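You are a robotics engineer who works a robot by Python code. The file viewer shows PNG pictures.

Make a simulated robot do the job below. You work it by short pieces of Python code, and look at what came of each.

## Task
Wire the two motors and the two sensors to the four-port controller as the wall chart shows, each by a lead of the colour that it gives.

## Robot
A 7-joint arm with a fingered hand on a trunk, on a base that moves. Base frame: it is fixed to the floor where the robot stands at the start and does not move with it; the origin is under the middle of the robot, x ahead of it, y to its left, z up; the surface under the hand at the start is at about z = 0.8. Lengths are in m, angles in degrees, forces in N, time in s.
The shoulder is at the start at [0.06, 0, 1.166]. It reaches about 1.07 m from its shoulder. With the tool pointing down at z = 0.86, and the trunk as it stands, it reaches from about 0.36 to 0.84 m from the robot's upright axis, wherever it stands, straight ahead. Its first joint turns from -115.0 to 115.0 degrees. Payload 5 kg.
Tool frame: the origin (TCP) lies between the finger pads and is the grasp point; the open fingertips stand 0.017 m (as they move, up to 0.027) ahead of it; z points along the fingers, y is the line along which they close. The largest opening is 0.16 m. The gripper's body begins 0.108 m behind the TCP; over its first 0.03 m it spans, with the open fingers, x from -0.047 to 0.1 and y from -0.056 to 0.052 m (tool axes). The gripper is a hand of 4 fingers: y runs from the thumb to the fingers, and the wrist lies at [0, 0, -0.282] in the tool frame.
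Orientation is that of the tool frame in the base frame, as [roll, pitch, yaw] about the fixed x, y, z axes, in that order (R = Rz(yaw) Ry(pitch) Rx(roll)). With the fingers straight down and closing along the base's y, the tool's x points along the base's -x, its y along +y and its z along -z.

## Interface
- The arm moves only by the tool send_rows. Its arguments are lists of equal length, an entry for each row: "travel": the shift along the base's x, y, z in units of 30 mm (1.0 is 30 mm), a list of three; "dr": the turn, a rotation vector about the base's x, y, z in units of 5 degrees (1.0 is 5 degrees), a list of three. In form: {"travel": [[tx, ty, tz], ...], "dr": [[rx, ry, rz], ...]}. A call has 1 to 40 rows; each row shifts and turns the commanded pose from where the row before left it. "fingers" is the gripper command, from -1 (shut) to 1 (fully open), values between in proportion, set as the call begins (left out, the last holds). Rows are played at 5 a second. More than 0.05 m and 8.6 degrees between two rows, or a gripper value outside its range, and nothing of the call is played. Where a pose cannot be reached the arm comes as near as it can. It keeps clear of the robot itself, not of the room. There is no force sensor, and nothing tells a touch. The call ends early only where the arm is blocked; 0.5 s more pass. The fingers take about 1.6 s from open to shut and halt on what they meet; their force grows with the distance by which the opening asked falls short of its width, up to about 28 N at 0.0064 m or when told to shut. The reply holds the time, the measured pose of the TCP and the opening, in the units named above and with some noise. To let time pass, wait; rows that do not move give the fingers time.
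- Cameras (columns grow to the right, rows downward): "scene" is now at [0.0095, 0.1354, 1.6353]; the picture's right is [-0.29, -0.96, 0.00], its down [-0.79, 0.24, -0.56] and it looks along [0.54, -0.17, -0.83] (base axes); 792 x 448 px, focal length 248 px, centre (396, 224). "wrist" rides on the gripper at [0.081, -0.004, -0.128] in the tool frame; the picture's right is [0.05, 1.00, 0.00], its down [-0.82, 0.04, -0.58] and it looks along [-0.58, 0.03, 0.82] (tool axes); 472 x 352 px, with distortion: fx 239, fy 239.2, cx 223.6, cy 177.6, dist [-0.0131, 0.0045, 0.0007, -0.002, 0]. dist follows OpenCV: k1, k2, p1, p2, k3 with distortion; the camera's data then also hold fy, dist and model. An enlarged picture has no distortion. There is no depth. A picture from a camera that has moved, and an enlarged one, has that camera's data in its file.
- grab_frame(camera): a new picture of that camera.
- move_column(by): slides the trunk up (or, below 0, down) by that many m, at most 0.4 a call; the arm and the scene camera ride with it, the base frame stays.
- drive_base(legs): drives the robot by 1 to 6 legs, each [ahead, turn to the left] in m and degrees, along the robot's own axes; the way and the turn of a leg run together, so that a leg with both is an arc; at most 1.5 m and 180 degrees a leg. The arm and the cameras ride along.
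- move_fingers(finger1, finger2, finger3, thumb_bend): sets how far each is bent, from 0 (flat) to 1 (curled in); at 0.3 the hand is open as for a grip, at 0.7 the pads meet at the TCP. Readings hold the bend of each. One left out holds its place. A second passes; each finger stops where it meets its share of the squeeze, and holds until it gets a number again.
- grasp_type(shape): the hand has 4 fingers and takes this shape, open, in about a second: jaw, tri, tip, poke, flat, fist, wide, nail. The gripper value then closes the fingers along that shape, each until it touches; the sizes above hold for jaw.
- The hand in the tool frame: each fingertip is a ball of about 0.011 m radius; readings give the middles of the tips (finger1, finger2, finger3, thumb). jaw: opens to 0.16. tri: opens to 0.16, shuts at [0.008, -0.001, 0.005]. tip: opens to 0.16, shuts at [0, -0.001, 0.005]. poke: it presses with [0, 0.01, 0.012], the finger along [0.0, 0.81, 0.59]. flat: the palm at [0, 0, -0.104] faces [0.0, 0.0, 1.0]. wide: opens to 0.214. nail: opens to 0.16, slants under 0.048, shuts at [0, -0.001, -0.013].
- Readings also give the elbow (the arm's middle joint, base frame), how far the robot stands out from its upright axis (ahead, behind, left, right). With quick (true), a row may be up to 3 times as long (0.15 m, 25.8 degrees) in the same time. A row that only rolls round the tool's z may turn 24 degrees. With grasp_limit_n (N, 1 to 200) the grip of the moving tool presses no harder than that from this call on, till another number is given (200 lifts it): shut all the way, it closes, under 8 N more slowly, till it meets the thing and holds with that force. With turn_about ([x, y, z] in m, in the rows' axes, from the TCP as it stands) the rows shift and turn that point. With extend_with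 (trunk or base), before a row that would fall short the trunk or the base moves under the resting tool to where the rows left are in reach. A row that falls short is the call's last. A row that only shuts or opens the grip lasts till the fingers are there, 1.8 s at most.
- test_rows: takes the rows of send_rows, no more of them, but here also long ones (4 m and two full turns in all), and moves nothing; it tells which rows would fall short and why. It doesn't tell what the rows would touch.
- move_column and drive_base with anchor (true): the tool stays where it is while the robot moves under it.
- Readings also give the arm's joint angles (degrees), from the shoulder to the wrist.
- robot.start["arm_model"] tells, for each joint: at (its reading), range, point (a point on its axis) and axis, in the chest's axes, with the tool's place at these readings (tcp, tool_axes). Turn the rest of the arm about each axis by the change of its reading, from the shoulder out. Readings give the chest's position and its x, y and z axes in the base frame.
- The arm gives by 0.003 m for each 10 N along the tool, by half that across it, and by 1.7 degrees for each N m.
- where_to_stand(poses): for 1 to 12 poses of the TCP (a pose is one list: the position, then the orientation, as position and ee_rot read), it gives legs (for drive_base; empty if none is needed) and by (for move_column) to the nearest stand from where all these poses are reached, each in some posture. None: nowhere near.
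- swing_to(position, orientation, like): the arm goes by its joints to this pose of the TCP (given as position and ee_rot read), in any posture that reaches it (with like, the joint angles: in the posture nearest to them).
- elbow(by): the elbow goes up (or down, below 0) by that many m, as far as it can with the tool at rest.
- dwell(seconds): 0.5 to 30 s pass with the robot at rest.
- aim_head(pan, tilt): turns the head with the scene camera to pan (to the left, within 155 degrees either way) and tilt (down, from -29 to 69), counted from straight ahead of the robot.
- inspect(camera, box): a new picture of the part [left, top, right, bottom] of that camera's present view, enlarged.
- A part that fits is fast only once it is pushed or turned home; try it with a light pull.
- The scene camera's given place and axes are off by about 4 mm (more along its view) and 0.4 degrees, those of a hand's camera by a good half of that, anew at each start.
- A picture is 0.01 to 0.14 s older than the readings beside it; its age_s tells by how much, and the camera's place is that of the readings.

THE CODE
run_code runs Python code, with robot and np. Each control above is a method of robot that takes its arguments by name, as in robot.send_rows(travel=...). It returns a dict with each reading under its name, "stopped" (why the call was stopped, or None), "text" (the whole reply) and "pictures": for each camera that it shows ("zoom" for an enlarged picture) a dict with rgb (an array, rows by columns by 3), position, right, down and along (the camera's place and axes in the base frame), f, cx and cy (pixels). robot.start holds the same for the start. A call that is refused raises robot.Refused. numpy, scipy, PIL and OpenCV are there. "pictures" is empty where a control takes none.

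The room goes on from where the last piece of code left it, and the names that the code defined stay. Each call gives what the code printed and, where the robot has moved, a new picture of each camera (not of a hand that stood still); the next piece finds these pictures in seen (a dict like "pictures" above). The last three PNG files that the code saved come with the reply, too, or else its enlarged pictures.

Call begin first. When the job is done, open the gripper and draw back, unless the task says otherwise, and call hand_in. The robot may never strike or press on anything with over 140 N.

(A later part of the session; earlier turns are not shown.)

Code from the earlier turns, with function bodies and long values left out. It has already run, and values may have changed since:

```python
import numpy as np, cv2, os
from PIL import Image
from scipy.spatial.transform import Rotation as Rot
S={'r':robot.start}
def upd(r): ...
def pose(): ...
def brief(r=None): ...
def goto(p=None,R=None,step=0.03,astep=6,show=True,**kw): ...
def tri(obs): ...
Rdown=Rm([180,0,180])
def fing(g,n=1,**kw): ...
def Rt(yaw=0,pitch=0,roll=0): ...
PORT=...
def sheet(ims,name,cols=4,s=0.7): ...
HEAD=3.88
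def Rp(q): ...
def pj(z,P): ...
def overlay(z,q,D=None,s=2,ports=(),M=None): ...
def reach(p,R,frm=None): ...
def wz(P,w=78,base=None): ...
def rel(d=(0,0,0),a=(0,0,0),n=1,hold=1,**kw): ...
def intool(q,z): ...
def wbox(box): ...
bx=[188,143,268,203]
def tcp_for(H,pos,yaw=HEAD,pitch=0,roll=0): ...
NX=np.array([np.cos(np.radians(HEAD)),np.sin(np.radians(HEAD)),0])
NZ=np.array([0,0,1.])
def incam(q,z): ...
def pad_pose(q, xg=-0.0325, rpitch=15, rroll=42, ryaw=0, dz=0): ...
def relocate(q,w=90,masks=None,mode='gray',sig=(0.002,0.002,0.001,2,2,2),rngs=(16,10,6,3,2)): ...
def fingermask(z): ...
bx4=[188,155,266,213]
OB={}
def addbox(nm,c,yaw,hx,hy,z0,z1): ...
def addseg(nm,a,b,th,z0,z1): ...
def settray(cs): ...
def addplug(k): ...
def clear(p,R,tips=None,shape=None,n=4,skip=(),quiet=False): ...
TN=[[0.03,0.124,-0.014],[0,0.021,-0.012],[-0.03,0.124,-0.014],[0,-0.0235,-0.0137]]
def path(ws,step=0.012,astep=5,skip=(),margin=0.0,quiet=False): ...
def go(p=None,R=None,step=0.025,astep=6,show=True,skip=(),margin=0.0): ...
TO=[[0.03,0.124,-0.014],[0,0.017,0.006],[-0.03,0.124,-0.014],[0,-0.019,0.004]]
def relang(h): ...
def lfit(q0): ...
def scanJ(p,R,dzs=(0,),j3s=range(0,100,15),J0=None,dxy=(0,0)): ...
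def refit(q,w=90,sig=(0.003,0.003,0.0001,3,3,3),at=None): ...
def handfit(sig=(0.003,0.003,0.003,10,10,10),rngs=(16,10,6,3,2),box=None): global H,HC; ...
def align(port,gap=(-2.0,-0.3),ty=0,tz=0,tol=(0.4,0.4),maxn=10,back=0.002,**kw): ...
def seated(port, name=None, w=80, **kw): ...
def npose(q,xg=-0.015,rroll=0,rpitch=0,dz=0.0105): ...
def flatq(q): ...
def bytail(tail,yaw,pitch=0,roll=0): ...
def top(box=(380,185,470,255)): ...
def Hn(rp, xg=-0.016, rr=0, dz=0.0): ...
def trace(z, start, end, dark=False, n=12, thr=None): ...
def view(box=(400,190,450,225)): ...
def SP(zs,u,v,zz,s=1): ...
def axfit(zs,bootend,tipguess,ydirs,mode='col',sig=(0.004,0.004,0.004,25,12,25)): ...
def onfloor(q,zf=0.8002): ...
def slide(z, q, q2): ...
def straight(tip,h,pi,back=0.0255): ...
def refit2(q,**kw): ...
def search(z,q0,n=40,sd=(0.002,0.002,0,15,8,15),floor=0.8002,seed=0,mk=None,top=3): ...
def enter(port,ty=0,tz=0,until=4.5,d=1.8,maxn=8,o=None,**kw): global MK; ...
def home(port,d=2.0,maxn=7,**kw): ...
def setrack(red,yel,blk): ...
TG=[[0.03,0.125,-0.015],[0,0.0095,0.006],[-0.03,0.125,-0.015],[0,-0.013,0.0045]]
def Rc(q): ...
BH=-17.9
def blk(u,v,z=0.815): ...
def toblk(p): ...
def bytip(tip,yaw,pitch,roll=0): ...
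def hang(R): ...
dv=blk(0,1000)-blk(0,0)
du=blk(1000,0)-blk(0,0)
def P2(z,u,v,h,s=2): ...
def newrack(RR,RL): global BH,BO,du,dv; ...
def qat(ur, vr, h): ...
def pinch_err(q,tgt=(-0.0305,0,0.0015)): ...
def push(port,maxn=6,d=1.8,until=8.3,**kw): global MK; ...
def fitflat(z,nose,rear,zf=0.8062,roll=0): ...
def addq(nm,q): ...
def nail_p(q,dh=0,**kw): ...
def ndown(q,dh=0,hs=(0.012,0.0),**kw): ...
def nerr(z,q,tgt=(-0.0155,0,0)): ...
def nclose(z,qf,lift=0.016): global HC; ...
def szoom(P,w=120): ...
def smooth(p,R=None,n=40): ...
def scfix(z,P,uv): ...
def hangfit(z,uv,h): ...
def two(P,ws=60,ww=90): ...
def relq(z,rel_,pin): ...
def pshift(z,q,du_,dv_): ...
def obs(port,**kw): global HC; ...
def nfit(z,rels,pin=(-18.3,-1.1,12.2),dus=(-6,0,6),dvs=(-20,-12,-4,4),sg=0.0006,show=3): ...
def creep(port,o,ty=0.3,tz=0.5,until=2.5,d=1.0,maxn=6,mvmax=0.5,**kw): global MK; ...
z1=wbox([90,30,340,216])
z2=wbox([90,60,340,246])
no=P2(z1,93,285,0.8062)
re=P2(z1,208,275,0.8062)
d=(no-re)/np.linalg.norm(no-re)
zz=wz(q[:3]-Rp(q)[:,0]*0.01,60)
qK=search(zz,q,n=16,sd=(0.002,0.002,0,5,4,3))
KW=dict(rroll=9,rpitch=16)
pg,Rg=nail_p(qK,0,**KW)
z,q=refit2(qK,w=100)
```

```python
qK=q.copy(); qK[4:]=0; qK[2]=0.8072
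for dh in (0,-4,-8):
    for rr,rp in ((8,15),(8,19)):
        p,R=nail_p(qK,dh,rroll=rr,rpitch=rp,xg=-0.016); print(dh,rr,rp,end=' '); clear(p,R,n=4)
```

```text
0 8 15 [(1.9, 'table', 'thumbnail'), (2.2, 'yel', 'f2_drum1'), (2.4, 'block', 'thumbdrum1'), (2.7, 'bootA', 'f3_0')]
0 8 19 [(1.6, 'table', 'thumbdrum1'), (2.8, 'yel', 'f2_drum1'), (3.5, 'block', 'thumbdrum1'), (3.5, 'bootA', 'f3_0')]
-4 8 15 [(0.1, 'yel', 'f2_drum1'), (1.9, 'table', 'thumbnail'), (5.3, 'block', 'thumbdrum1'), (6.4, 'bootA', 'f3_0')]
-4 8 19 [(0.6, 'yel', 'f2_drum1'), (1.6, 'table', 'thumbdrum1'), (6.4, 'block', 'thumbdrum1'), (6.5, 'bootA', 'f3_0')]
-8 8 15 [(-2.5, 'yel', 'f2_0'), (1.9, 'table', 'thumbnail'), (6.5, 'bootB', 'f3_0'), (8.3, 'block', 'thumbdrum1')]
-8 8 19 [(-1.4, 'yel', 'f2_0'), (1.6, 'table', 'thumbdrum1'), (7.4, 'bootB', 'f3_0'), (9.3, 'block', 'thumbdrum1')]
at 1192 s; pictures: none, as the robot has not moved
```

```python
KW=dict(rroll=8,rpitch=18,xg=-0.016); pg,Rg=nail_p(qK,-1,**KW)
goto(pg+[0,0,0.022],Rg,show=False); rel()
for h in (0.009,0.0):
    z,q=refit2(q,w=90); qK=np.r_[q[:2],0.8072,q[3],0,0]; pg,_R=nail_p(qK,-1,**KW)
    if clear(pg+[0,0,h],pose()[1],n=3)<-1: raise RuntimeError('clearance')
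    rel(pg+[0,0,h]-pose()[0],n=3)
z,q=refit2(q,w=90); d,qf=nerr(z,q,tgt=(-0.016,0,0)); brief(); Image.fromarray(overlay(z,qf,s=2)).save('a.png'); print(S['r']['fingertips'])
```

```text
score 0.87 [  0.4709  -0.2419   0.8063 -81.8185   4.2418  -0.681 ]
[(1.6, 'yel', 'f2_drum1'), (8.6, 'bootA', 'f3_0'), (9.1, 'block', 'thumb0')]
score 0.9 [  0.4703  -0.2428   0.8063 -81.673    4.4862  -0.3409]
[(1.6, 'table', 'thumbdrum1'), (1.7, 'yel', 'f2_drum1'), (2.7, 'block', 'thumbdrum1')]
score 0.83 [  0.4708  -0.2419   0.8064 -81.832    3.9903  -0.4796]
nail line in plug [-14.8   0.   -1.5] plug z 0.8072
t 1194.8 pos [0.469, -0.2262, 0.8063] rot [171.4, 18.1, 94.6] w 0.1384 stop None J [64.9, 28.4, 61.2, 130.1, -81.3, 50.4, 25.6] elbow [0.1451, -0.234, 1.3416]
[[0.03, 0.126, -0.0153], [0.0, 0.0219, -0.0123], [-0.0299, 0.1231, -0.0125], [0.0001, -0.0242, -0.0141]]
at 1195 s; pictures: scene, wrist, a.png
```

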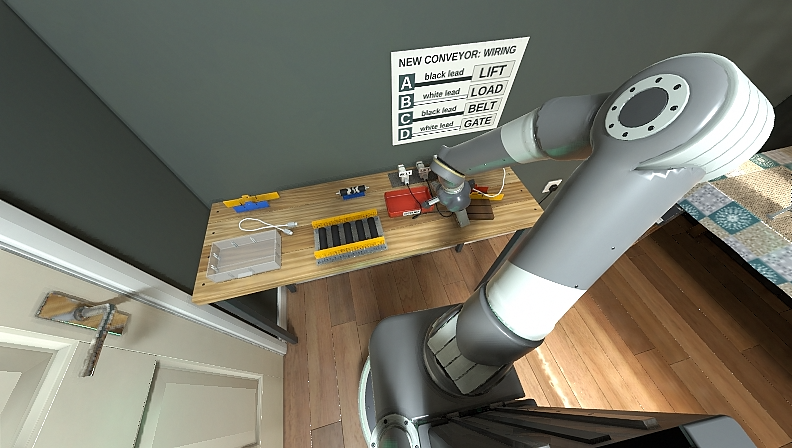

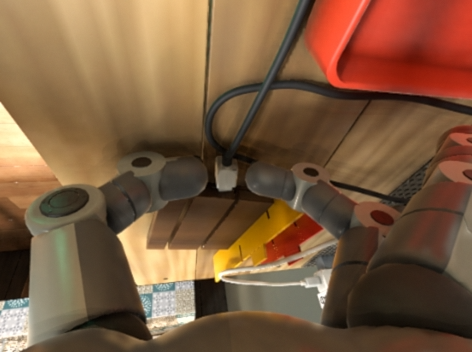

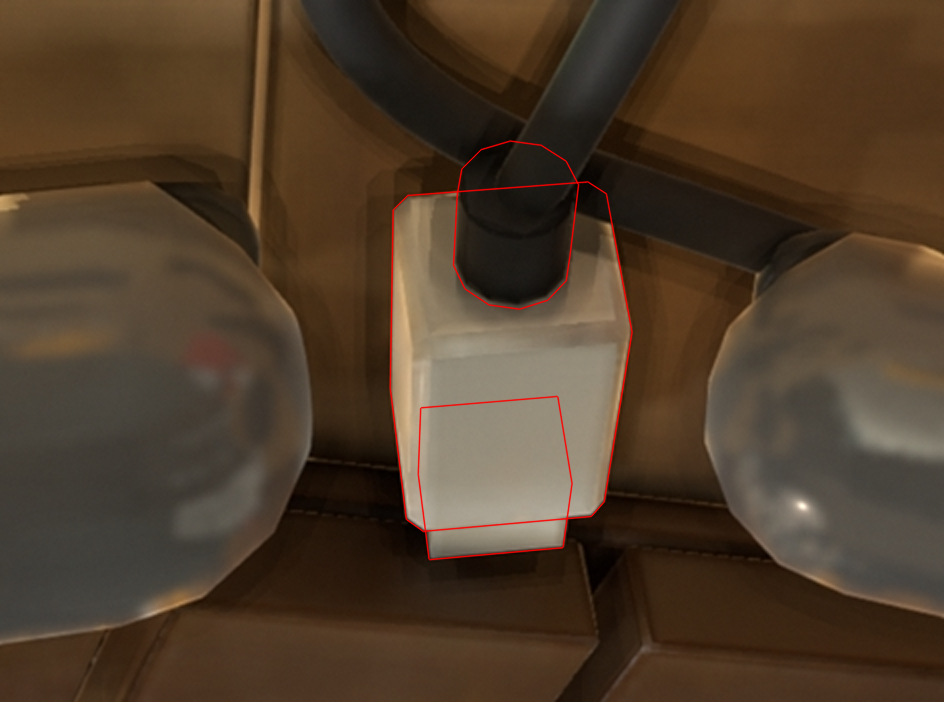

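```python
z,q=nclose(z,qf,lift=0.022); brief()
```

```text
g -1 w 0.0069 bend [0.14, 0.74, 0.14, 0.59] tips [[0.0297, 0.1093, -0.0022], [0.0001, 0.0123, -0.0122], [-0.0303, 0.1075, -0.0013], [0.0004, -0.0162, -0.014]]
[[0.0288, 0.1186, -0.0089], [0.0001, 0.0123, -0.0122], [-0.0299, 0.101, 0.0037], [0.0004, -0.0162, -0.014]]
score 0.49 q [  0.4685  -0.2395   0.8287 -80.2583   9.9385  -1.0881] rel [ 9.6 -1.  28.6] pinch in plug [-20.3   0.1   8.1] dep 166.4
t 1199.2 pos [0.469, -0.2251, 0.8281] rot [171.4, 18.2, 94.6] w 0.1231 stop None J [68.7, 26.3, 65.6, 129.5, -77.5, 52.1, 21.1] elbow [0.132, -0.226, 1.3502]
at 1199 s; pictures: scene, wrist, a.png
```

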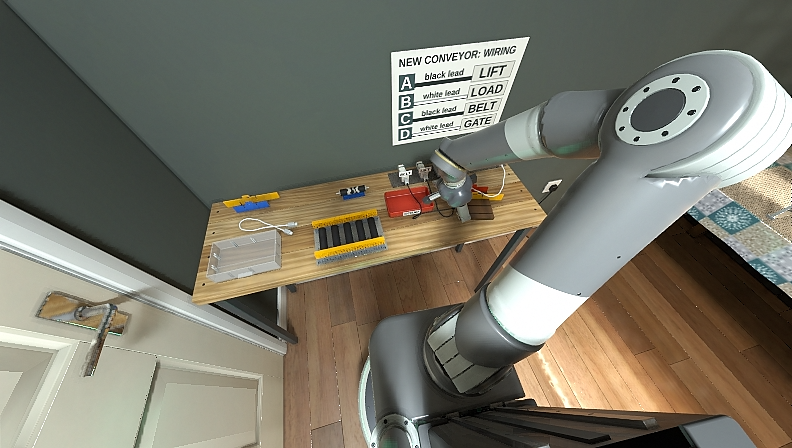

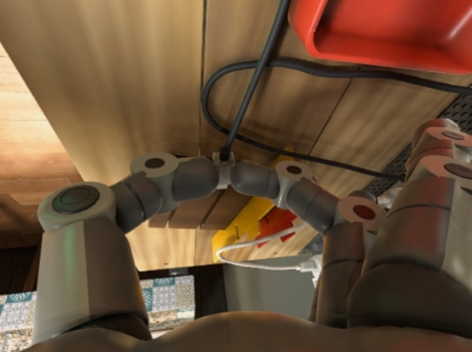

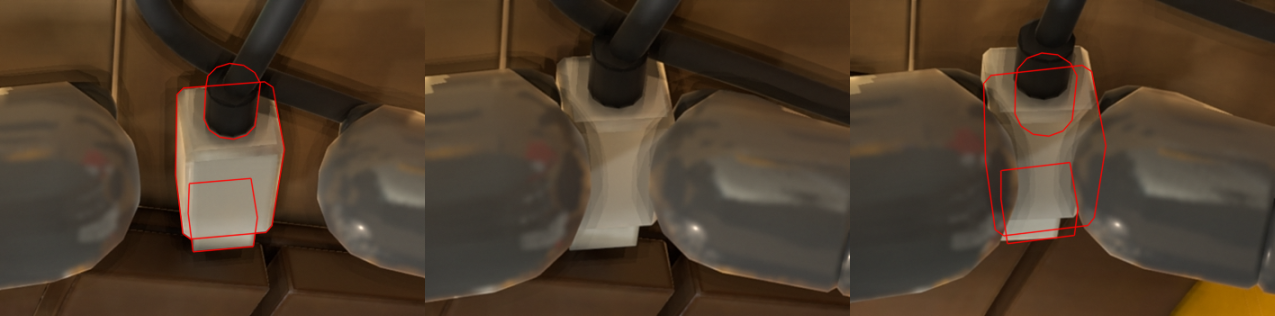

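```python
z=wbox(bx); qq=nfit(z,[(4,2,14),(8,2,18),(4,2,20)],pin=(-17,-0.9,12),dus=(-6,0,6),dvs=(-16,-8,0,8),sg=0.0012)
HC=incam(qq,z); H=intool(qq,z); print(qq.round(4))
sheet([overlay(z,qq,s=1),szoom([0.5,-0.15,0.83],130)['rgb']],'a.png',1,1.2)
```

```text
0.93 [ 7.9  2.6 18.8] [-19.2   0.3  12.6] 0.1674
0.49 [ 7.5  2.4 19.7] [-15.9  -1.8  13.2] 0.1654
0.49 [ 5.5  2.3 12.6] [-15.6  -1.8  13.5] 0.1654
[  0.467   -0.2402   0.8273 -85.2168   0.7892   0.2478]
at 1199 s; pictures: a.png
```

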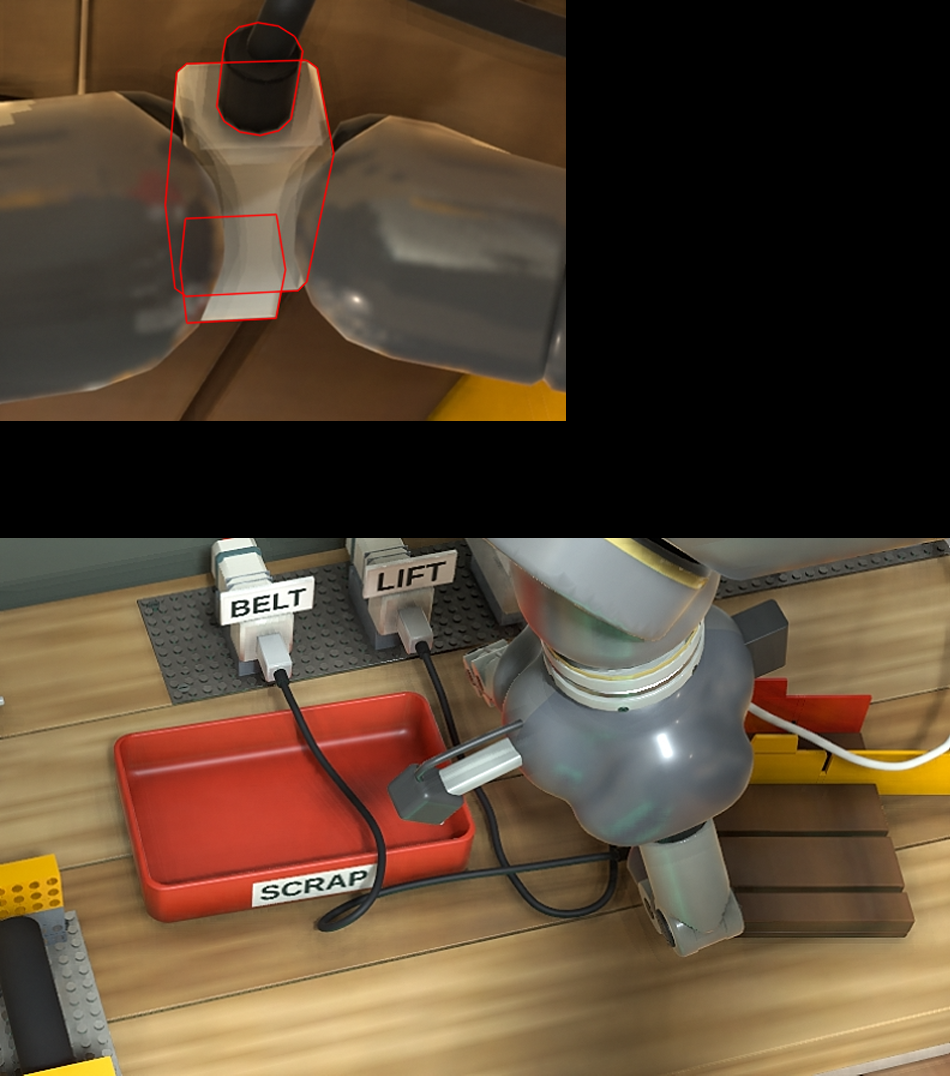

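```python
ZB=0.8133
def qat(ur,vr,h): return np.r_[blk(ur,vr,ZB+0.0062)+0.022*np.array([np.cos(np.radians(h)),np.sin(np.radians(h)),0]),h,0,0]
for ur,h in ((36,-100),(28,-100),(10,-100),(28,-94)):
    qt=qat(ur,103.5,h); p,R=tcp_for(H,qt[:3],h); print(ur,h,'N',end=' '); clear(p,R,tips=TN)
    p,R=pad_pose(qt,xg=-0.0305,rroll=17,rpitch=15,dz=0.0015); print('      G6',end=' '); clear(p,R,tips=TO); 
print(reach(p,R))
```

```text
36 -100 N [(-2.6, 'yel', 'f2_0'), (1.8, 'block', 'thumbnail'), (2.0, 'bootA', 'f1_0'), (9.1, 'bootB', 'f1_0')]
      G6 [(-0.4, 'table', 'thumbnail'), (-0.1, 'block', 'thumb0'), (8.7, 'yel', 'f2_drum1'), (21.6, 'bootA', 'f1_0')]
28 -100 N [(1.0, 'yel', 'f2_drum1'), (1.8, 'block', 'thumbnail'), (9.2, 'bootA', 'f1_0'), (15.0, 'table', 'thumbdrum1')]
      G6 [(-0.4, 'table', 'thumbnail'), (-0.1, 'block', 'thumb0'), (16.5, 'yel', 'f2_drum1'), (26.5, 'bootA', 'f1_0')]
10 -100 N [(6.4, 'block', 'thumbnail'), (10.8, 'redtab', 'f3_0'), (13.3, 'red', 'f3_0'), (15.0, 'table', 'thumbdrum1')]
      G6 [(-0.4, 'table', 'thumbnail'), (2.4, 'block', 'thumb0'), (32.2, 'redtab', 'f3_0'), (34.4, 'red', 'f3_0')]
28 -94 N [(1.8, 'block', 'thumbnail'), (2.3, 'yel', 'f2_0'), (10.1, 'bootA', 'f1_0'), (15.0, 'table', 'thumbdrum1')]
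      G6 [(-2.0, 'block', 'thumb0'), (-0.4, 'table', 'thumbnail'), (18.9, 'yel', 'f2_0'), (30.9, 'bootA', 'f1_0')]
every row is in reach
fingertips at the last pose, as now bent (base frame): [[0.57, -0.214, 0.86], [0.464, -0.235, 0.839], [0.549, -0.274, 0.859], [0.436, -0.232, 0.833]]
at 1199 s; pictures: scene, wrist
```

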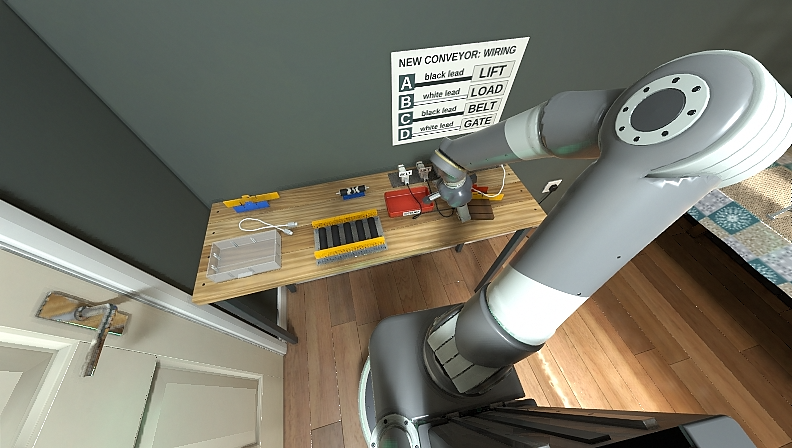

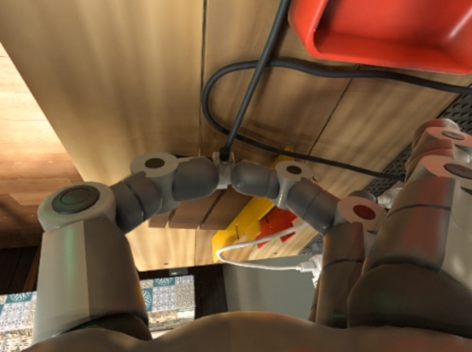

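```python
def flat2(F):
    for k in range(3):
        fing(-1,2,grasp_limit_n=F) if k else None
        for i in range(2): upd(robot.move_fingers(finger1=0,finger3=0))
        T=np.array(S['r']['fingertips'])
        if min(T[0,1],T[2,1])>0.117: break
    print('idle',T[[0,2],1])
fing(-1,2,grasp_limit_n=8); flat2(8)
z,q=handfit(box=bx,rngs=(8,4,2,2),sig=(0.001,0.001,0.001,3,3,3))
qt=qat(10,103.5,-100); p,R=tcp_for(H,qt[:3],-100)
path([(pose()[0]+[-0.008,0,0.012],pose()[1]),(p+[0,0,0.02],R),(p+[0,0,0.016]-dv*0.018,R),(p+[0,0,0.008]-dv*0.004,R),(p+[0,0,0.005],R)],step=0.006,astep=3); rel()
z=wbox([170,130,300,227]); z2,q=handfit(box=bx,rngs=(8,4,2,2),sig=(0.001,0.001,0.001,3,3,3)); print('rear',toblk(q[:3]-Rp(q)[:,0]*0.022))
im=overlay(z,q,s=2)
for v in (98.2,):
    u=pj(z,np.array([blk(0,v,ZB),blk(60,v,ZB)]))*2; cv2.line(im,tuple(u[0].astype(int)),tuple(u[1].astype(int)),(0,255,0),1)
Image.fromarray(im).save('a.png'); Image.fromarray(szoom([0.5,-0.15,0.83],130)['rgb']).save('b.png')
```

```text
g -1 w 0.0042 bend [0.15, 0.74, 0.15, 0.59] tips [[0.0302, 0.1088, -0.0027], [0.0003, 0.0115, -0.0112], [-0.03, 0.1093, -0.003], [0.0, -0.0171, -0.0125]]
idle [0.1244 0.12  ]
score 0.97 q [  0.4674  -0.2403   0.8267 -84.7204   0.6516   1.6031] rel [ 6.5  2.1 18.8] pinch in plug [-18.9  -0.3  12. ] dep 168.0
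t 1205.6 pos [0.4413, -0.2509, 0.8248] rot [173.4, 18.8, 80.0] w 0.1297 stop None J [67.0, 25.8, 61.7, 128.3, -75.4, 58.1, 28.5] elbow [0.1322, -0.2193, 1.3476]
score 0.89 q [   0.4363   -0.2643    0.8224 -100.0062   -1.0073    0.026 ] rel [ 6.3  2.  17.6] pinch in plug [-17.7  -0.7  13.6] dep 168.1
rear [ 11.6 103.5]
at 1206 s; pictures: scene, wrist, a.png, b.png
```

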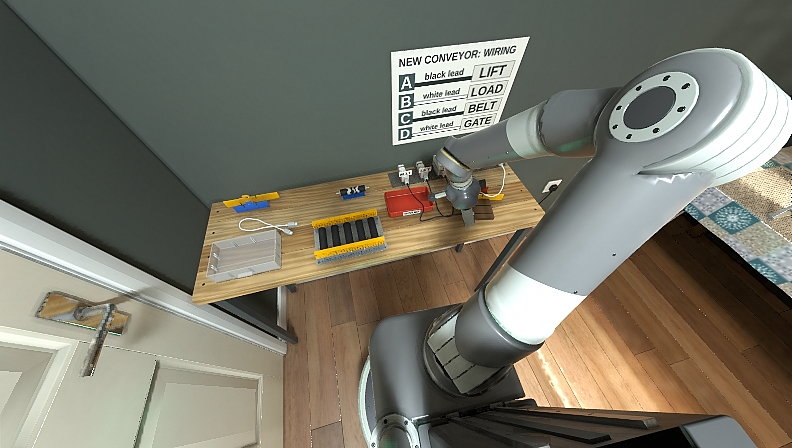

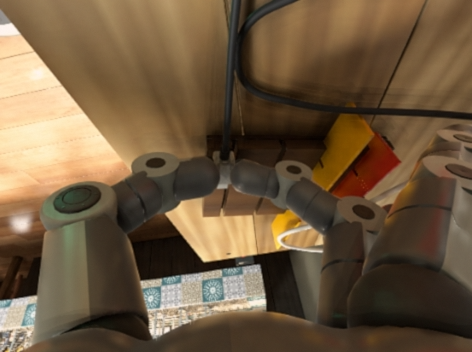

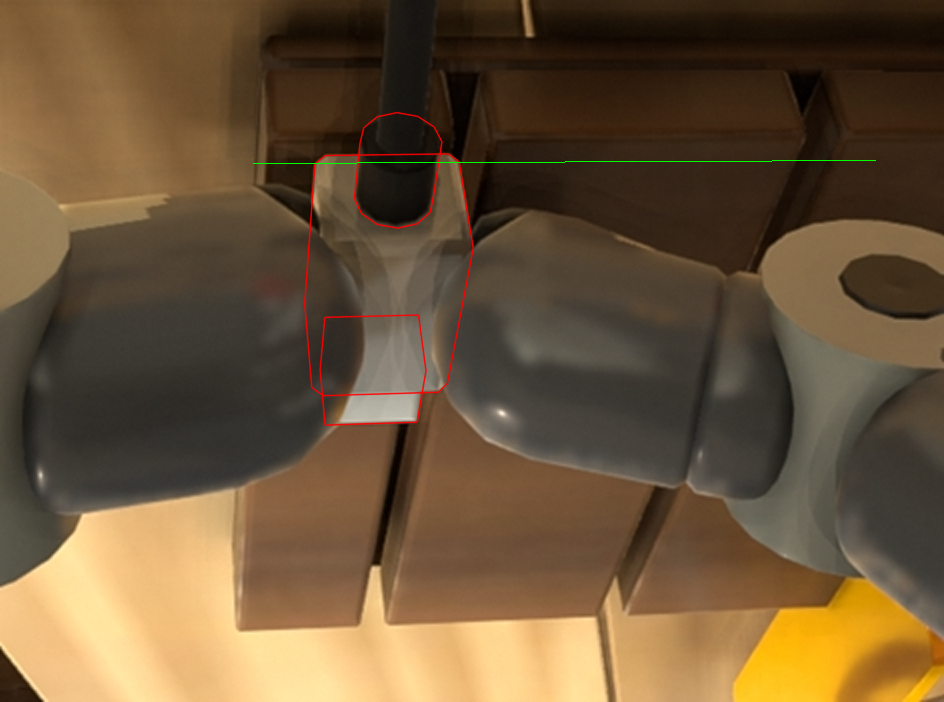

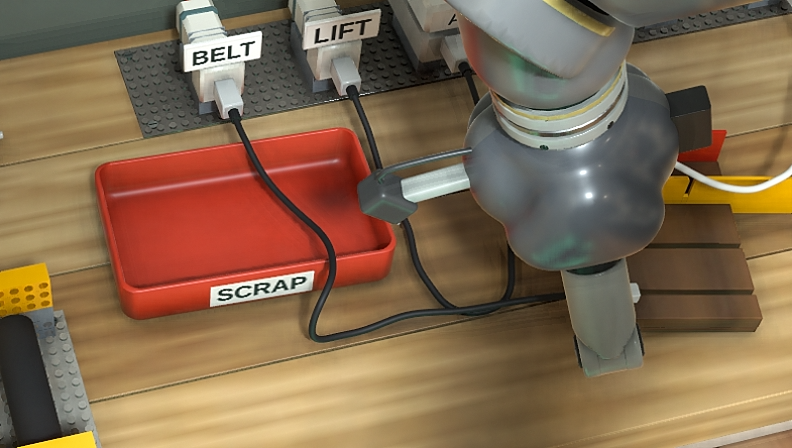

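```python
print('edge',toblk(P2(z,600,139,ZB)),toblk(P2(z,265,131,ZB)))
rel(dv*0.001-du*0.0015+[0,0,-0.0032],n=2); brief()
fing(-0.88,1); fing(-0.75,2); upd(robot.move_fingers(finger1=0,finger3=0))
z,q=refit(np.r_[q[:2],ZB+0.0062,q[3],0,0],sig=(0.003,0.003,0.0001,5,2,2),w=90); print('rear',toblk(q[:3]-Rp(q)[:,0]*0.022)); Image.fromarray(overlay(z,q,s=2)).save('a.png')
```

```text
edge [ 32.  101.5] [  0.9 102.6]
t 1206.8 pos [0.4387, -0.2503, 0.8231] rot [173.2, 18.8, 80.0] w 0.1296 stop None J [66.8, 25.9, 61.5, 128.7, -75.7, 57.6, 29.2] elbow [0.1333, -0.2207, 1.3506]
g -0.88 w 0.0093 bend [0.02, 0.72, 0.04, 0.58] tips [[0.0295, 0.1229, -0.0125], [-0.0003, 0.0155, -0.0115], [-0.0308, 0.1219, -0.0136], [0.0002, -0.0175, -0.0134]]
g -0.75 w 0.0189 bend [0.02, 0.7, 0.02, 0.56] tips [[0.0301, 0.1215, -0.0138], [0.0002, 0.0197, -0.0109], [-0.029, 0.1231, -0.0144], [0.0004, -0.0233, -0.014]]
score 0.28 [   0.4359   -0.2686    0.8195 -101.2045   -1.4762    0.1184]
rear [12.5 99.1]
at 1210 s; pictures: scene, wrist, a.png
```

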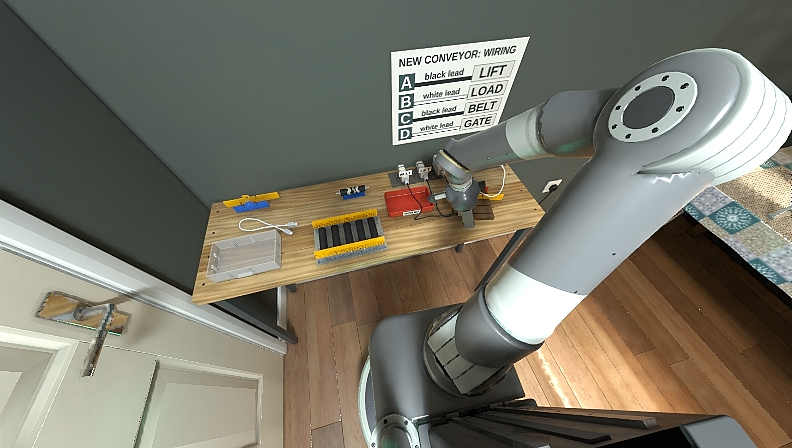

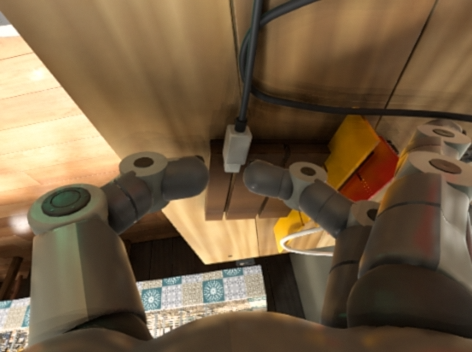

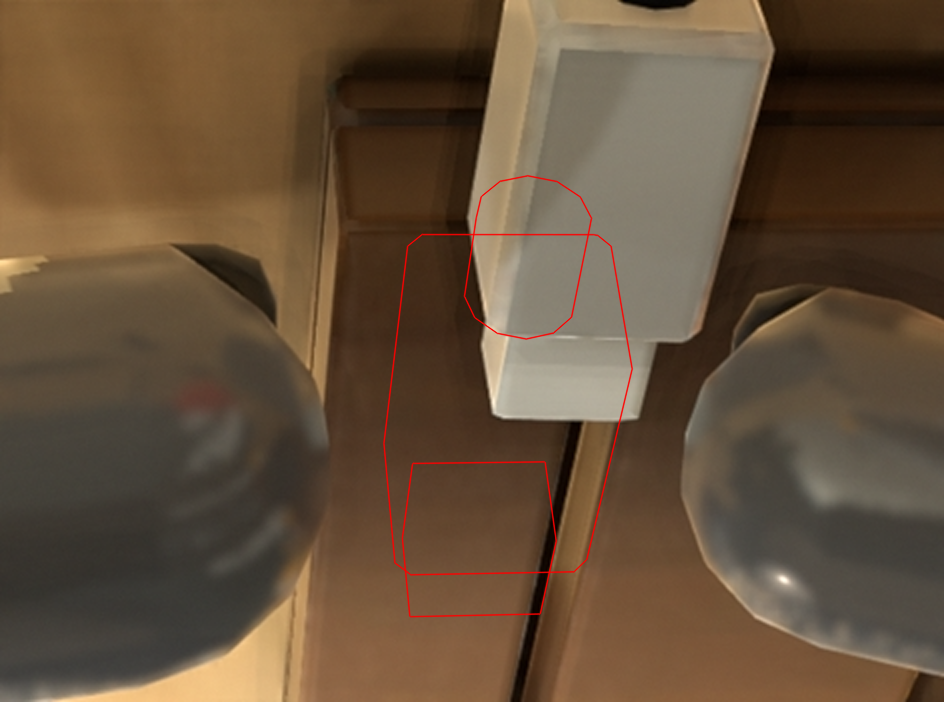

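```python
TNc=[[0.03,0.125,-0.015],[0,0.0119,-0.0106],[-0.03,0.125,-0.015],[0,-0.0167,-0.0128]]
def nhand(q,rr,rp,xn=-0.016,ry=1.5):
    R=Rp(q)@Rot.from_euler('x',rr,degrees=True).as_matrix()@Rot.from_euler('z',ry,degrees=True).as_matrix()@Rot.from_euler('y',-rp,degrees=True).as_matrix()@Rdown
    c=q[:3]+Rp(q)@np.array([xn,-0.0005,0.001]); return c-R@np.array([0,-0.0015,-0.0]),R
print('present tool pinch',H[0], 'rel',relang(H))
for port in ('C','D','GATE'):
    if port=='D': addplug('C'); addbox('bootC',PORT['C']-NX*0.0265,HEAD,0.0045,0.0035,0.8326,0.8396)
    if port=='GATE': OB.pop('plugC'); OB.pop('bootC')
    for rr,rp,xn in ((4,19,-0.016),(4,30,-0.016),(8,19,-0.016),(8,30,-0.016),(8,30,-0.019),(12,30,-0.018)):
        for gap in (-4,-9):
            q=np.r_[PORT[port]-NX*(0.009+gap/1000),HEAD,0,0]; p,R=nhand(q,rr,rp,xn); print(port,rr,rp,xn,gap,end=' '); clear(p,R,tips=TNc,n=3)
```

```text
present tool pinch [-0.0126 -0.0034  0.0065] rel [ 6.3  2.  17.6]
C 4 19 -0.016 -4 [(-9.2, 'LIFTlab', 'f3_0'), (-1.6, 'plugB', 'f2_0'), (0.5, 'bootB', 'f2_0')]
C 4 19 -0.016 -9 [(-12.8, 'LIFTlab', 'f3_0'), (-2.3, 'plugB', 'f2_0'), (0.6, 'bootB', 'f2_0')]
C 4 30 -0.016 -4 [(-4.1, 'LIFTlab', 'f3_0'), (-1.4, 'plugB', 'f2_0'), (-0.4, 'bootB', 'f2_0')]
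C 4 30 -0.016 -9 [(-8.9, 'LIFTlab', 'f3_0'), (-3.3, 'plugB', 'f2_0'), (-0.4, 'bootB', 'f2_0')]
C 8 19 -0.016 -4 [(-5.4, 'LIFTlab', 'f3_0'), (-0.2, 'plugB', 'f2_0'), (2.3, 'bootB', 'f2_0')]
C 8 19 -0.016 -9 [(-6.0, 'LIFTlab', 'f3_0'), (-0.8, 'plugB', 'f2_0'), (2.3, 'bootB', 'f2_0')]
C 8 30 -0.016 -4 [(-0.1, 'plugB', 'f2_0'), (0.6, 'LIFTlab', 'f3_0'), (1.3, 'bootB', 'f2_0')]
C 8 30 -0.016 -9 [(-1.7, 'LIFTlab', 'f3_0'), (-1.7, 'plugB', 'f2_0'), (1.3, 'bootB', 'f2_0')]
C 8 30 -0.019 -4 [(1.3, 'bootB', 'f2_0'), (1.6, 'plugB', 'f2_0'), (2.7, 'LIFTlab', 'f3_0')]
C 8 30 -0.019 -9 [(-1.0, 'plugB', 'f2_0'), (-0.5, 'LIFTlab', 'f3_0'), (1.3, 'bootB', 'f2_0')]
C 12 30 -0.018 -4 [(2.1, 'plugB', 'f2_0'), (3.0, 'bootB', 'f2_0'), (8.8, 'LIFTlab', 'f3_0')]
C 12 30 -0.018 -9 [(0.2, 'plugB', 'f2_0'), (3.0, 'bootB', 'f2_0'), (6.9, 'LIFTlab', 'f3_0')]
D 4 19 -0.016 -4 [(-2.8, 'LIFTlab', 'f3_0'), (-1.6, 'plugC', 'f2_0'), (0.5, 'bootC', 'f2_0')]
D 4 19 -0.016 -9 [(-3.3, 'LIFTlab', 'f3_0'), (-2.3, 'plugC', 'f2_0'), (0.6, 'bootC', 'f2_0')]
D 4 30 -0.016 -4 [(-1.4, 'plugC', 'f2_0'), (-0.4, 'bootC', 'f2_0'), (0.1, 'LIFTlab', 'f3_0')]
D 4 30 -0.016 -9 [(-3.3, 'plugC', 'f2_0'), (-2.3, 'LIFTlab', 'f3_0'), (-0.4, 'bootC', 'f2_0')]
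D 8 19 -0.016 -4 [(-0.2, 'plugC', 'f2_0'), (1.1, 'LIFTlab', 'f3_0'), (2.3, 'bootC', 'f2_0')]
D 8 19 -0.016 -9 [(-0.8, 'plugC', 'f2_0'), (0.8, 'LIFTlab', 'f3_0'), (2.3, 'bootC', 'f2_0')]
D 8 30 -0.016 -4 [(-0.1, 'plugC', 'f2_0'), (1.3, 'bootC', 'f2_0'), (5.4, 'LIFTlab', 'f3_0')]
D 8 30 -0.016 -9 [(-1.7, 'plugC', 'f2_0'), (1.3, 'bootC', 'f2_0'), (3.8, 'LIFTlab', 'f3_0')]
D 8 30 -0.019 -4 [(1.3, 'bootC', 'f2_0'), (1.6, 'plugC', 'f2_0'), (7.0, 'LIFTlab', 'f3_0')]
D 8 30 -0.019 -9 [(-1.0, 'plugC', 'f2_0'), (1.3, 'bootC', 'f2_0'), (4.6, 'LIFTlab', 'f3_0')]
D 12 30 -0.018 -4 [(2.1, 'plugC', 'f2_0'), (3.0, 'bootC', 'f2_0'), (13.6, 'plugB', 'f2_0')]
D 12 30 -0.018 -9 [(0.1, 'plugC', 'f2_0'), (3.0, 'bootC', 'f2_0'), (11.5, 'ctrl', 'thumb0')]
GATE 4 19 -0.016 -4 [(-10.7, 'ctrl', 'f3_0'), (12.5, 'GATE', 'thumb0'), (12.7, 'plugLOAD', 'thumb1')]
GATE 4 19 -0.016 -9 [(-11.1, 'ctrl', 'f3_0'), (7.5, 'GATE', 'thumb0'), (8.4, 'LOADlab', 'thumbdrum1')]
GATE 4 30 -0.016 -4 [(-4.3, 'ctrl', 'f3_0'), (13.0, 'plugLOAD', 'thumb1'), (14.3, 'bootLOAD', 'thumb1')]
GATE 4 30 -0.016 -9 [(-7.0, 'ctrl', 'f3_0'), (9.7, 'GATE', 'thumb0'), (10.3, 'bootB', 'f1_0')]
GATE 8 19 -0.016 -4 [(-2.4, 'ctrl', 'f3_0'), (9.4, 'plugLOAD', 'thumb1'), (12.0, 'bootLOAD', 'thumb1')]
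GATE 8 19 -0.016 -9 [(-2.5, 'ctrl', 'f3_0'), (7.6, 'GATE', 'thumb0'), (8.3, 'plugLOAD', 'thumb1')]
GATE 8 30 -0.016 -4 [(2.7, 'ctrl', 'f3_0'), (10.2, 'plugLOAD', 'thumb1'), (10.8, 'bootLOAD', 'thumb1')]
GATE 8 30 -0.016 -9 [(1.5, 'ctrl', 'f3_0'), (8.0, 'plugLOAD', 'thumb1'), (9.8, 'GATE', 'thumb0')]
GATE 8 30 -0.019 -4 [(4.2, 'ctrl', 'f3_0'), (11.4, 'bootLOAD', 'thumb1'), (11.9, 'plugLOAD', 'thumb1')]
GATE 8 30 -0.019 -9 [(2.1, 'ctrl', 'f3_0'), (9.2, 'plugLOAD', 'thumb1'), (10.5, 'bootLOAD', 'thumb1')]
GATE 12 30 -0.018 -4 [(7.8, 'bootLOAD', 'thumb1'), (8.7, 'plugLOAD', 'thumb1'), (11.3, 'ctrl', 'f3_0')]
GATE 12 30 -0.018 -9 [(5.9, 'plugLOAD', 'thumb1'), (6.4, 'bootLOAD', 'thumb1'), (10.1, 'ctrl', 'f3_0')]
at 1210 s; pictures: none, as the robot has not moved
```

```python
rel([0,0.004,0.025],n=3); 
q0=np.r_[blk(16,103,0.8185),-100,-15,0]
z=wz(q0[:3]-Rp(q0)[:,0]*0.012,110); q=search(z,q0,n=40,sd=(0.003,0.003,0.002,5,10,5),floor=None)
print('front',toblk(q[:3]),'rear',toblk(q[:3]-Rp(q)[:,0]*0.022),'joint',(q[:3]-Rp(q)[:,0]*0.029).round(4))
sheet([overlay(z,q,s=1),szoom([0.47,-0.19,0.82],70)['rgb']],'a.png',1,1.3)
```

```text
0.96 [   0.4434   -0.2455    0.8207 -104.2473   -9.7259   -0.187 ] rel [7.6 5.3 8.5] y [ 0.97 -0.25 -0.  ]
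0.96 [   0.4434   -0.2455    0.8207 -104.2598   -9.7456   -0.1636] rel [7.5 5.3 8.5] y [ 0.97 -0.25 -0.  ]
0.96 [   0.4434   -0.2455    0.8208 -104.2127   -9.6427   -0.1139] rel [7.5 5.3 8.6] y [ 0.97 -0.25 -0.  ]
front [ 15.4 101.2] rear [ 16.7 122.9] joint [ 0.4505 -0.2178  0.8158]
at 1211 s; pictures: scene, wrist, a.png
```

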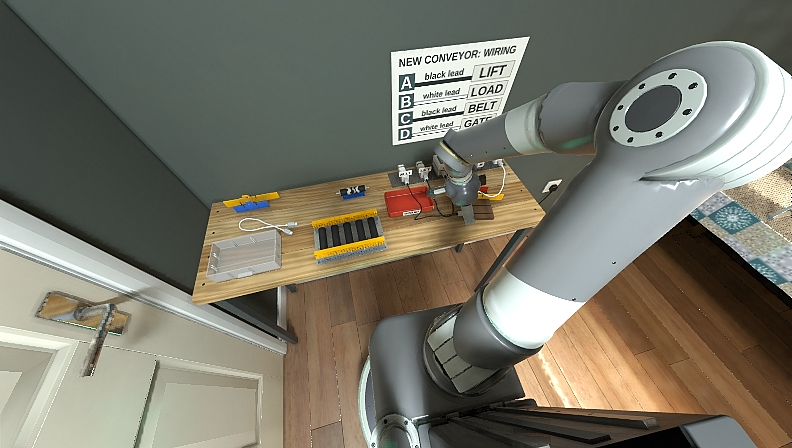

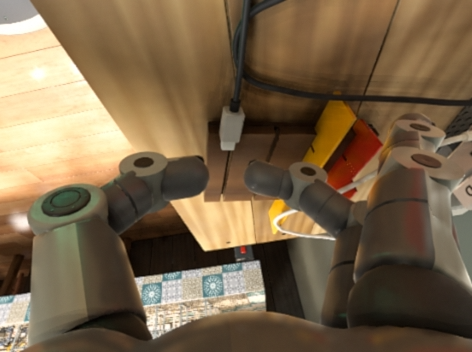

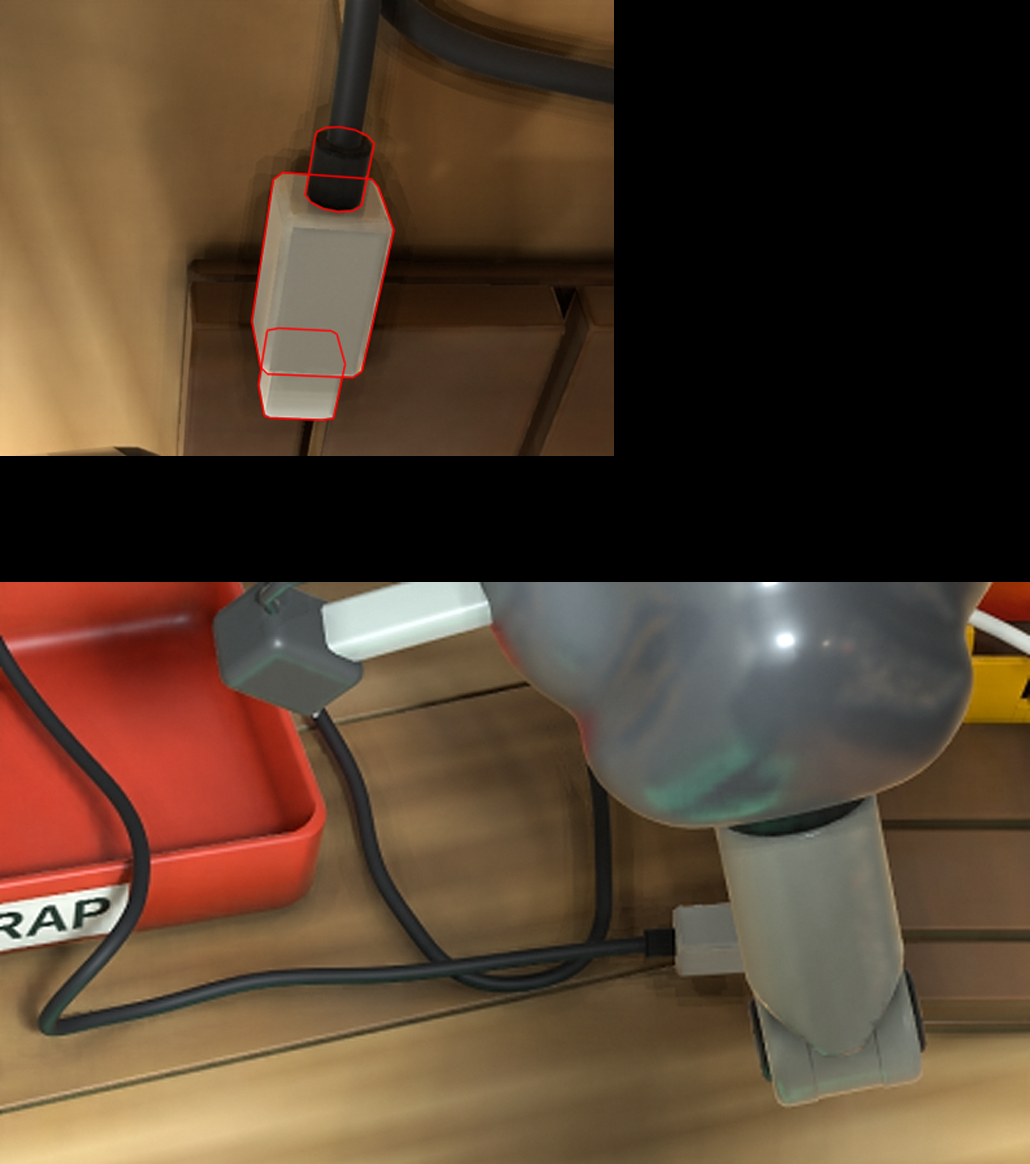

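```python
qP=q.copy(); addbox('block',blk(70.5,52),BH,0.070,0.050,0.8,0.8135)
for rr,rp,dz in ((15,20,0.002),(15,25,0.0025),(12,20,0.002),(12,25,0.003),(8,20,0.002)):
    p,R=pad_pose(qP,xg=-0.0303,rroll=rr,rpitch=rp,dz=dz); print(rr,rp,dz,hang(R),end=' '); clear(p,R,tips=TO,n=3); print('      closed',end=' '); clear(p,R,tips=TG,n=2)
p,R=pad_pose(qP,xg=-0.0303,rroll=14,rpitch=22,dz=0.002); print(reach(p,R))
```

```text
15 20 0.002 [-110.    29.    16.7] [(-1.8, 'table', 'thumbnail'), (17.7, 'block', 'thumb0'), (24.2, 'bootA', 'f1_0')]
      closed [(-0.7, 'table', 'thumbnail'), (17.4, 'block', 'thumb0')]
15 25 0.0025 [-111.7   33.8   17.6] [(-0.8, 'table', 'thumbnail'), (17.9, 'block', 'thumb0'), (22.9, 'bootA', 'f1_0')]
      closed [(0.3, 'table', 'thumbnail'), (17.5, 'block', 'thumb0')]
12 20 0.002 [-108.9   29.3   13.4] [(-0.8, 'table', 'thumbnail'), (17.9, 'block', 'thumb0'), (20.8, 'bootA', 'f1_0')]
      closed [(0.0, 'table', 'thumbnail'), (17.5, 'block', 'thumb0')]
12 25 0.003 [-110.2   34.1   14.1] [(0.8, 'table', 'thumbnail'), (18.2, 'block', 'thumb0'), (20.0, 'bootA', 'f1_0')]
      closed [(1.6, 'table', 'thumbnail'), (17.8, 'block', 'thumb0')]
8 20 0.002 [-107.3   29.5    8.9] [(0.7, 'table', 'thumbnail'), (17.8, 'block', 'f2_0'), (18.1, 'bootA', 'f1_0')]
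      closed [(1.1, 'table', 'thumbnail'), (17.5, 'bootA', 'f1_0')]
every row is in reach
fingertips at the last pose, as now bent (base frame): [[0.562, -0.213, 0.834], [0.469, -0.213, 0.836], [0.56, -0.256, 0.882], [0.428, -0.203, 0.829]]
at 1211 s; pictures: scene, wrist
```

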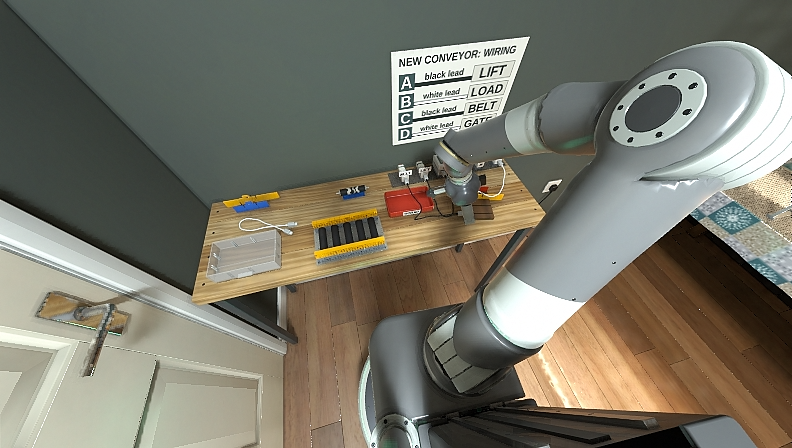

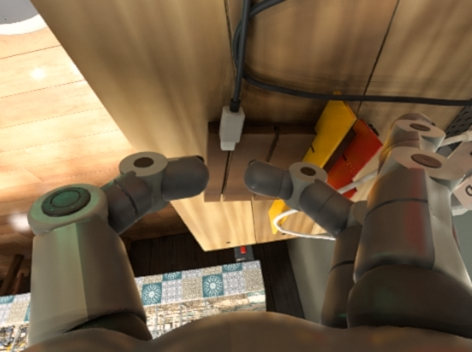

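```python
rel([0,0.005,0.04],n=3); upd(robot.grasp_type(shape='tip')); fing(-0.78,3,grasp_limit_n=6); flat2(6) if False else None
for i in range(2): upd(robot.move_fingers(finger1=0,finger3=0))
def gdown(q,hs=(0.035,0.013,0.0),xg=-0.0305,rroll=15,rpitch=20,dz=0.0015,ryaw=0,minc=-1.0):
    global HC
    kw=dict(xg=xg,rroll=rroll,rpitch=rpitch,dz=dz,ryaw=ryaw); pg,Rg=pad_pose(q,**kw); clear(pg,Rg); up=-Rg[:,2]*0.5+NZ*0.5
    go(pg+up*hs[0],Rg); rel()
    for h in hs[1:]:
        z,q2=relocate(q,masks=fingermask,sig=(0.003,0.003,0.0002,2,2,2),mode='col'); q=np.r_[q2[:2],q[2:]]; pg,_=pad_pose(q,**kw)
        if clear(pg+up*h,Rg,n=2)<minc: raise RuntimeError('clearance')
        rel(pg+up*h-pose()[0],n=3)
    z,q2=relocate(q,masks=fingermask,sig=(0.003,0.003,0.0002,2,2,2),mode='col'); HC=incam(q2,z)
    z,q2=handfit(sig=(0.004,0.004,0.004,4,4,4),rngs=(6,3,2,2),box=bx4); brief(); Image.fromarray(overlay(z,q2,s=2)).save('a.png'); return z,q2
z,q=gdown(qP,rroll=7,rpitch=13,dz=0.003)
```

```text
g -0.78 w 0.0175 bend [0.01, 0.66, 0.01, 0.65] tips [[0.03, 0.1255, -0.0148], [0.0004, 0.0185, 0.0058], [-0.0294, 0.1248, -0.0146], [0.0003, -0.0222, 0.0044]]
[(0.5, 'table', 'thumbnail'), (16.8, 'bootA', 'f1_0'), (18.7, 'block', 'f2_0'), (18.8, 'yel', 'f2_1')]
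t 1220.0 pos [0.4487, -0.2071, 0.8568] rot [172.7, 22.8, 74.1] w 0.1359 stop None J [58.1, 23.0, 62.1, 125.7, -73.8, 68.2, 34.1] elbow [0.148, -0.1883, 1.3609]
q [ 0.4437 -0.2448  0.8206] [-104.4   -9.5    0.2] n 140 med 0.17 sd [0.04 0.25 0.18] [0.1 0.4 0.3]
[(12.9, 'table', 'thumbnail'), (21.2, 'bootA', 'f1_0')]
q [ 0.4444 -0.2444  0.8206] [-104.3   -9.1    0.5] n 141 med 0.05 sd [0.05 0.27 0.16] [0.1 0.3 0.3]
[(0.5, 'table', 'thumbnail'), (16.7, 'bootA', 'f1_0')]
q [ 0.4439 -0.2473  0.821 ] [-104.6  -10.1   -0.2] n 146 med 0.25 sd [0.05 0.29 0.16] [0.1 0.3 0.3]
score 0.95 q [   0.4441   -0.2465    0.8214 -104.3721   -9.4783    0.2081] rel [ 6.6  0.2 13.4] pinch in plug [-33.3  -0.2   2. ] dep 186.1
t 1222.5 pos [0.4526, -0.2127, 0.8228] rot [172.7, 22.8, 74.1] w 0.1359 stop None J [54.6, 28.1, 58.1, 126.1, -79.6, 66.9, 39.5] elbow [0.1709, -0.2109, 1.342]
at 1223 s; pictures: scene, wrist, a.png
```

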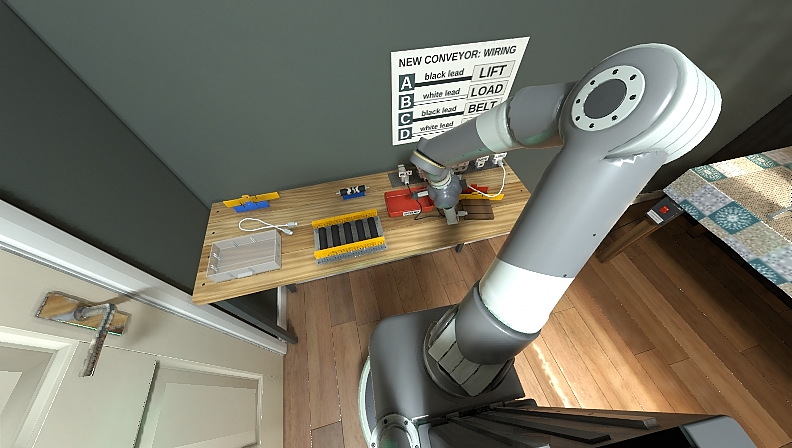

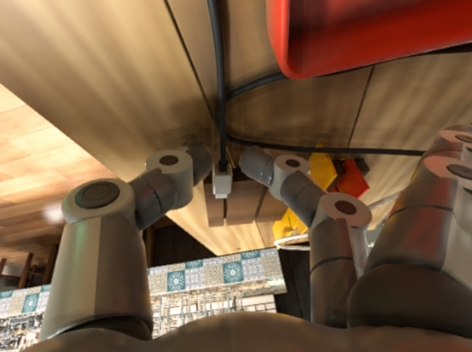

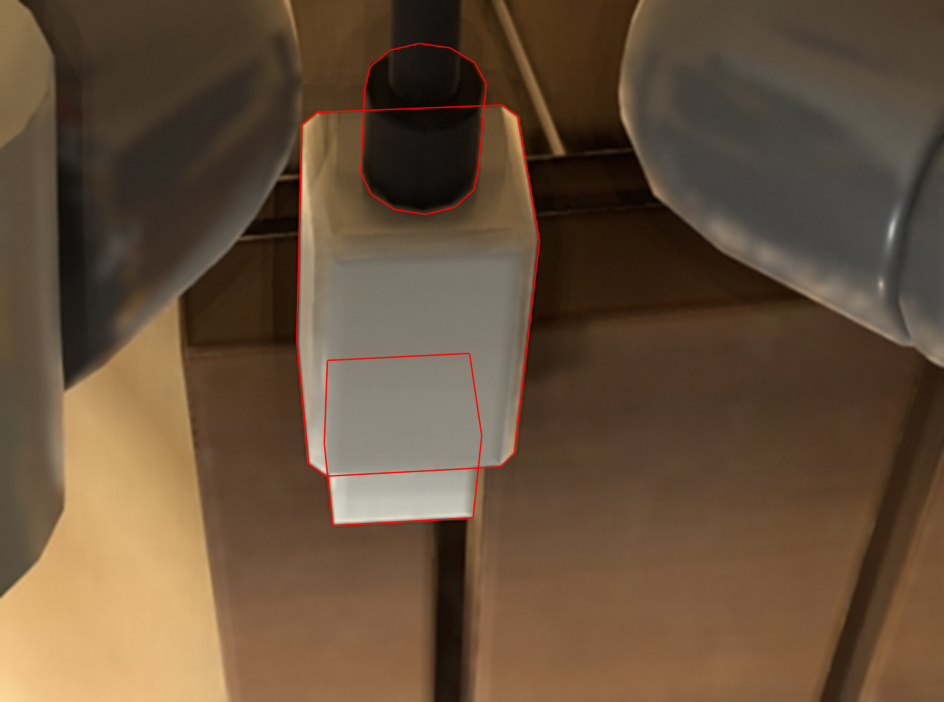

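```python
d=Rp(q)@np.array([0.0028,-0.0015,0]); rel(d,n=2)
z,q=handfit(sig=(0.004,0.004,0.004,4,4,4),rngs=(24,12,6,3,2),box=bx4); brief()
Image.fromarray(overlay(z,q,s=2)).save('a.png')
```

```text
score 0.95 q [   0.4435   -0.2447    0.8193 -104.6862   -9.5089    2.4047] rel [ 4.5  0.5 13.3] pinch in plug [-30.7  -1.4   3.4] dep 184.2
t 1223.2 pos [0.4503, -0.2129, 0.8225] rot [172.7, 22.8, 74.1] w 0.1359 stop None J [55.2, 27.7, 58.2, 126.4, -79.4, 66.5, 39.3] elbow [0.1727, -0.2089, 1.3474]
at 1223 s; pictures: scene, wrist, a.png
```

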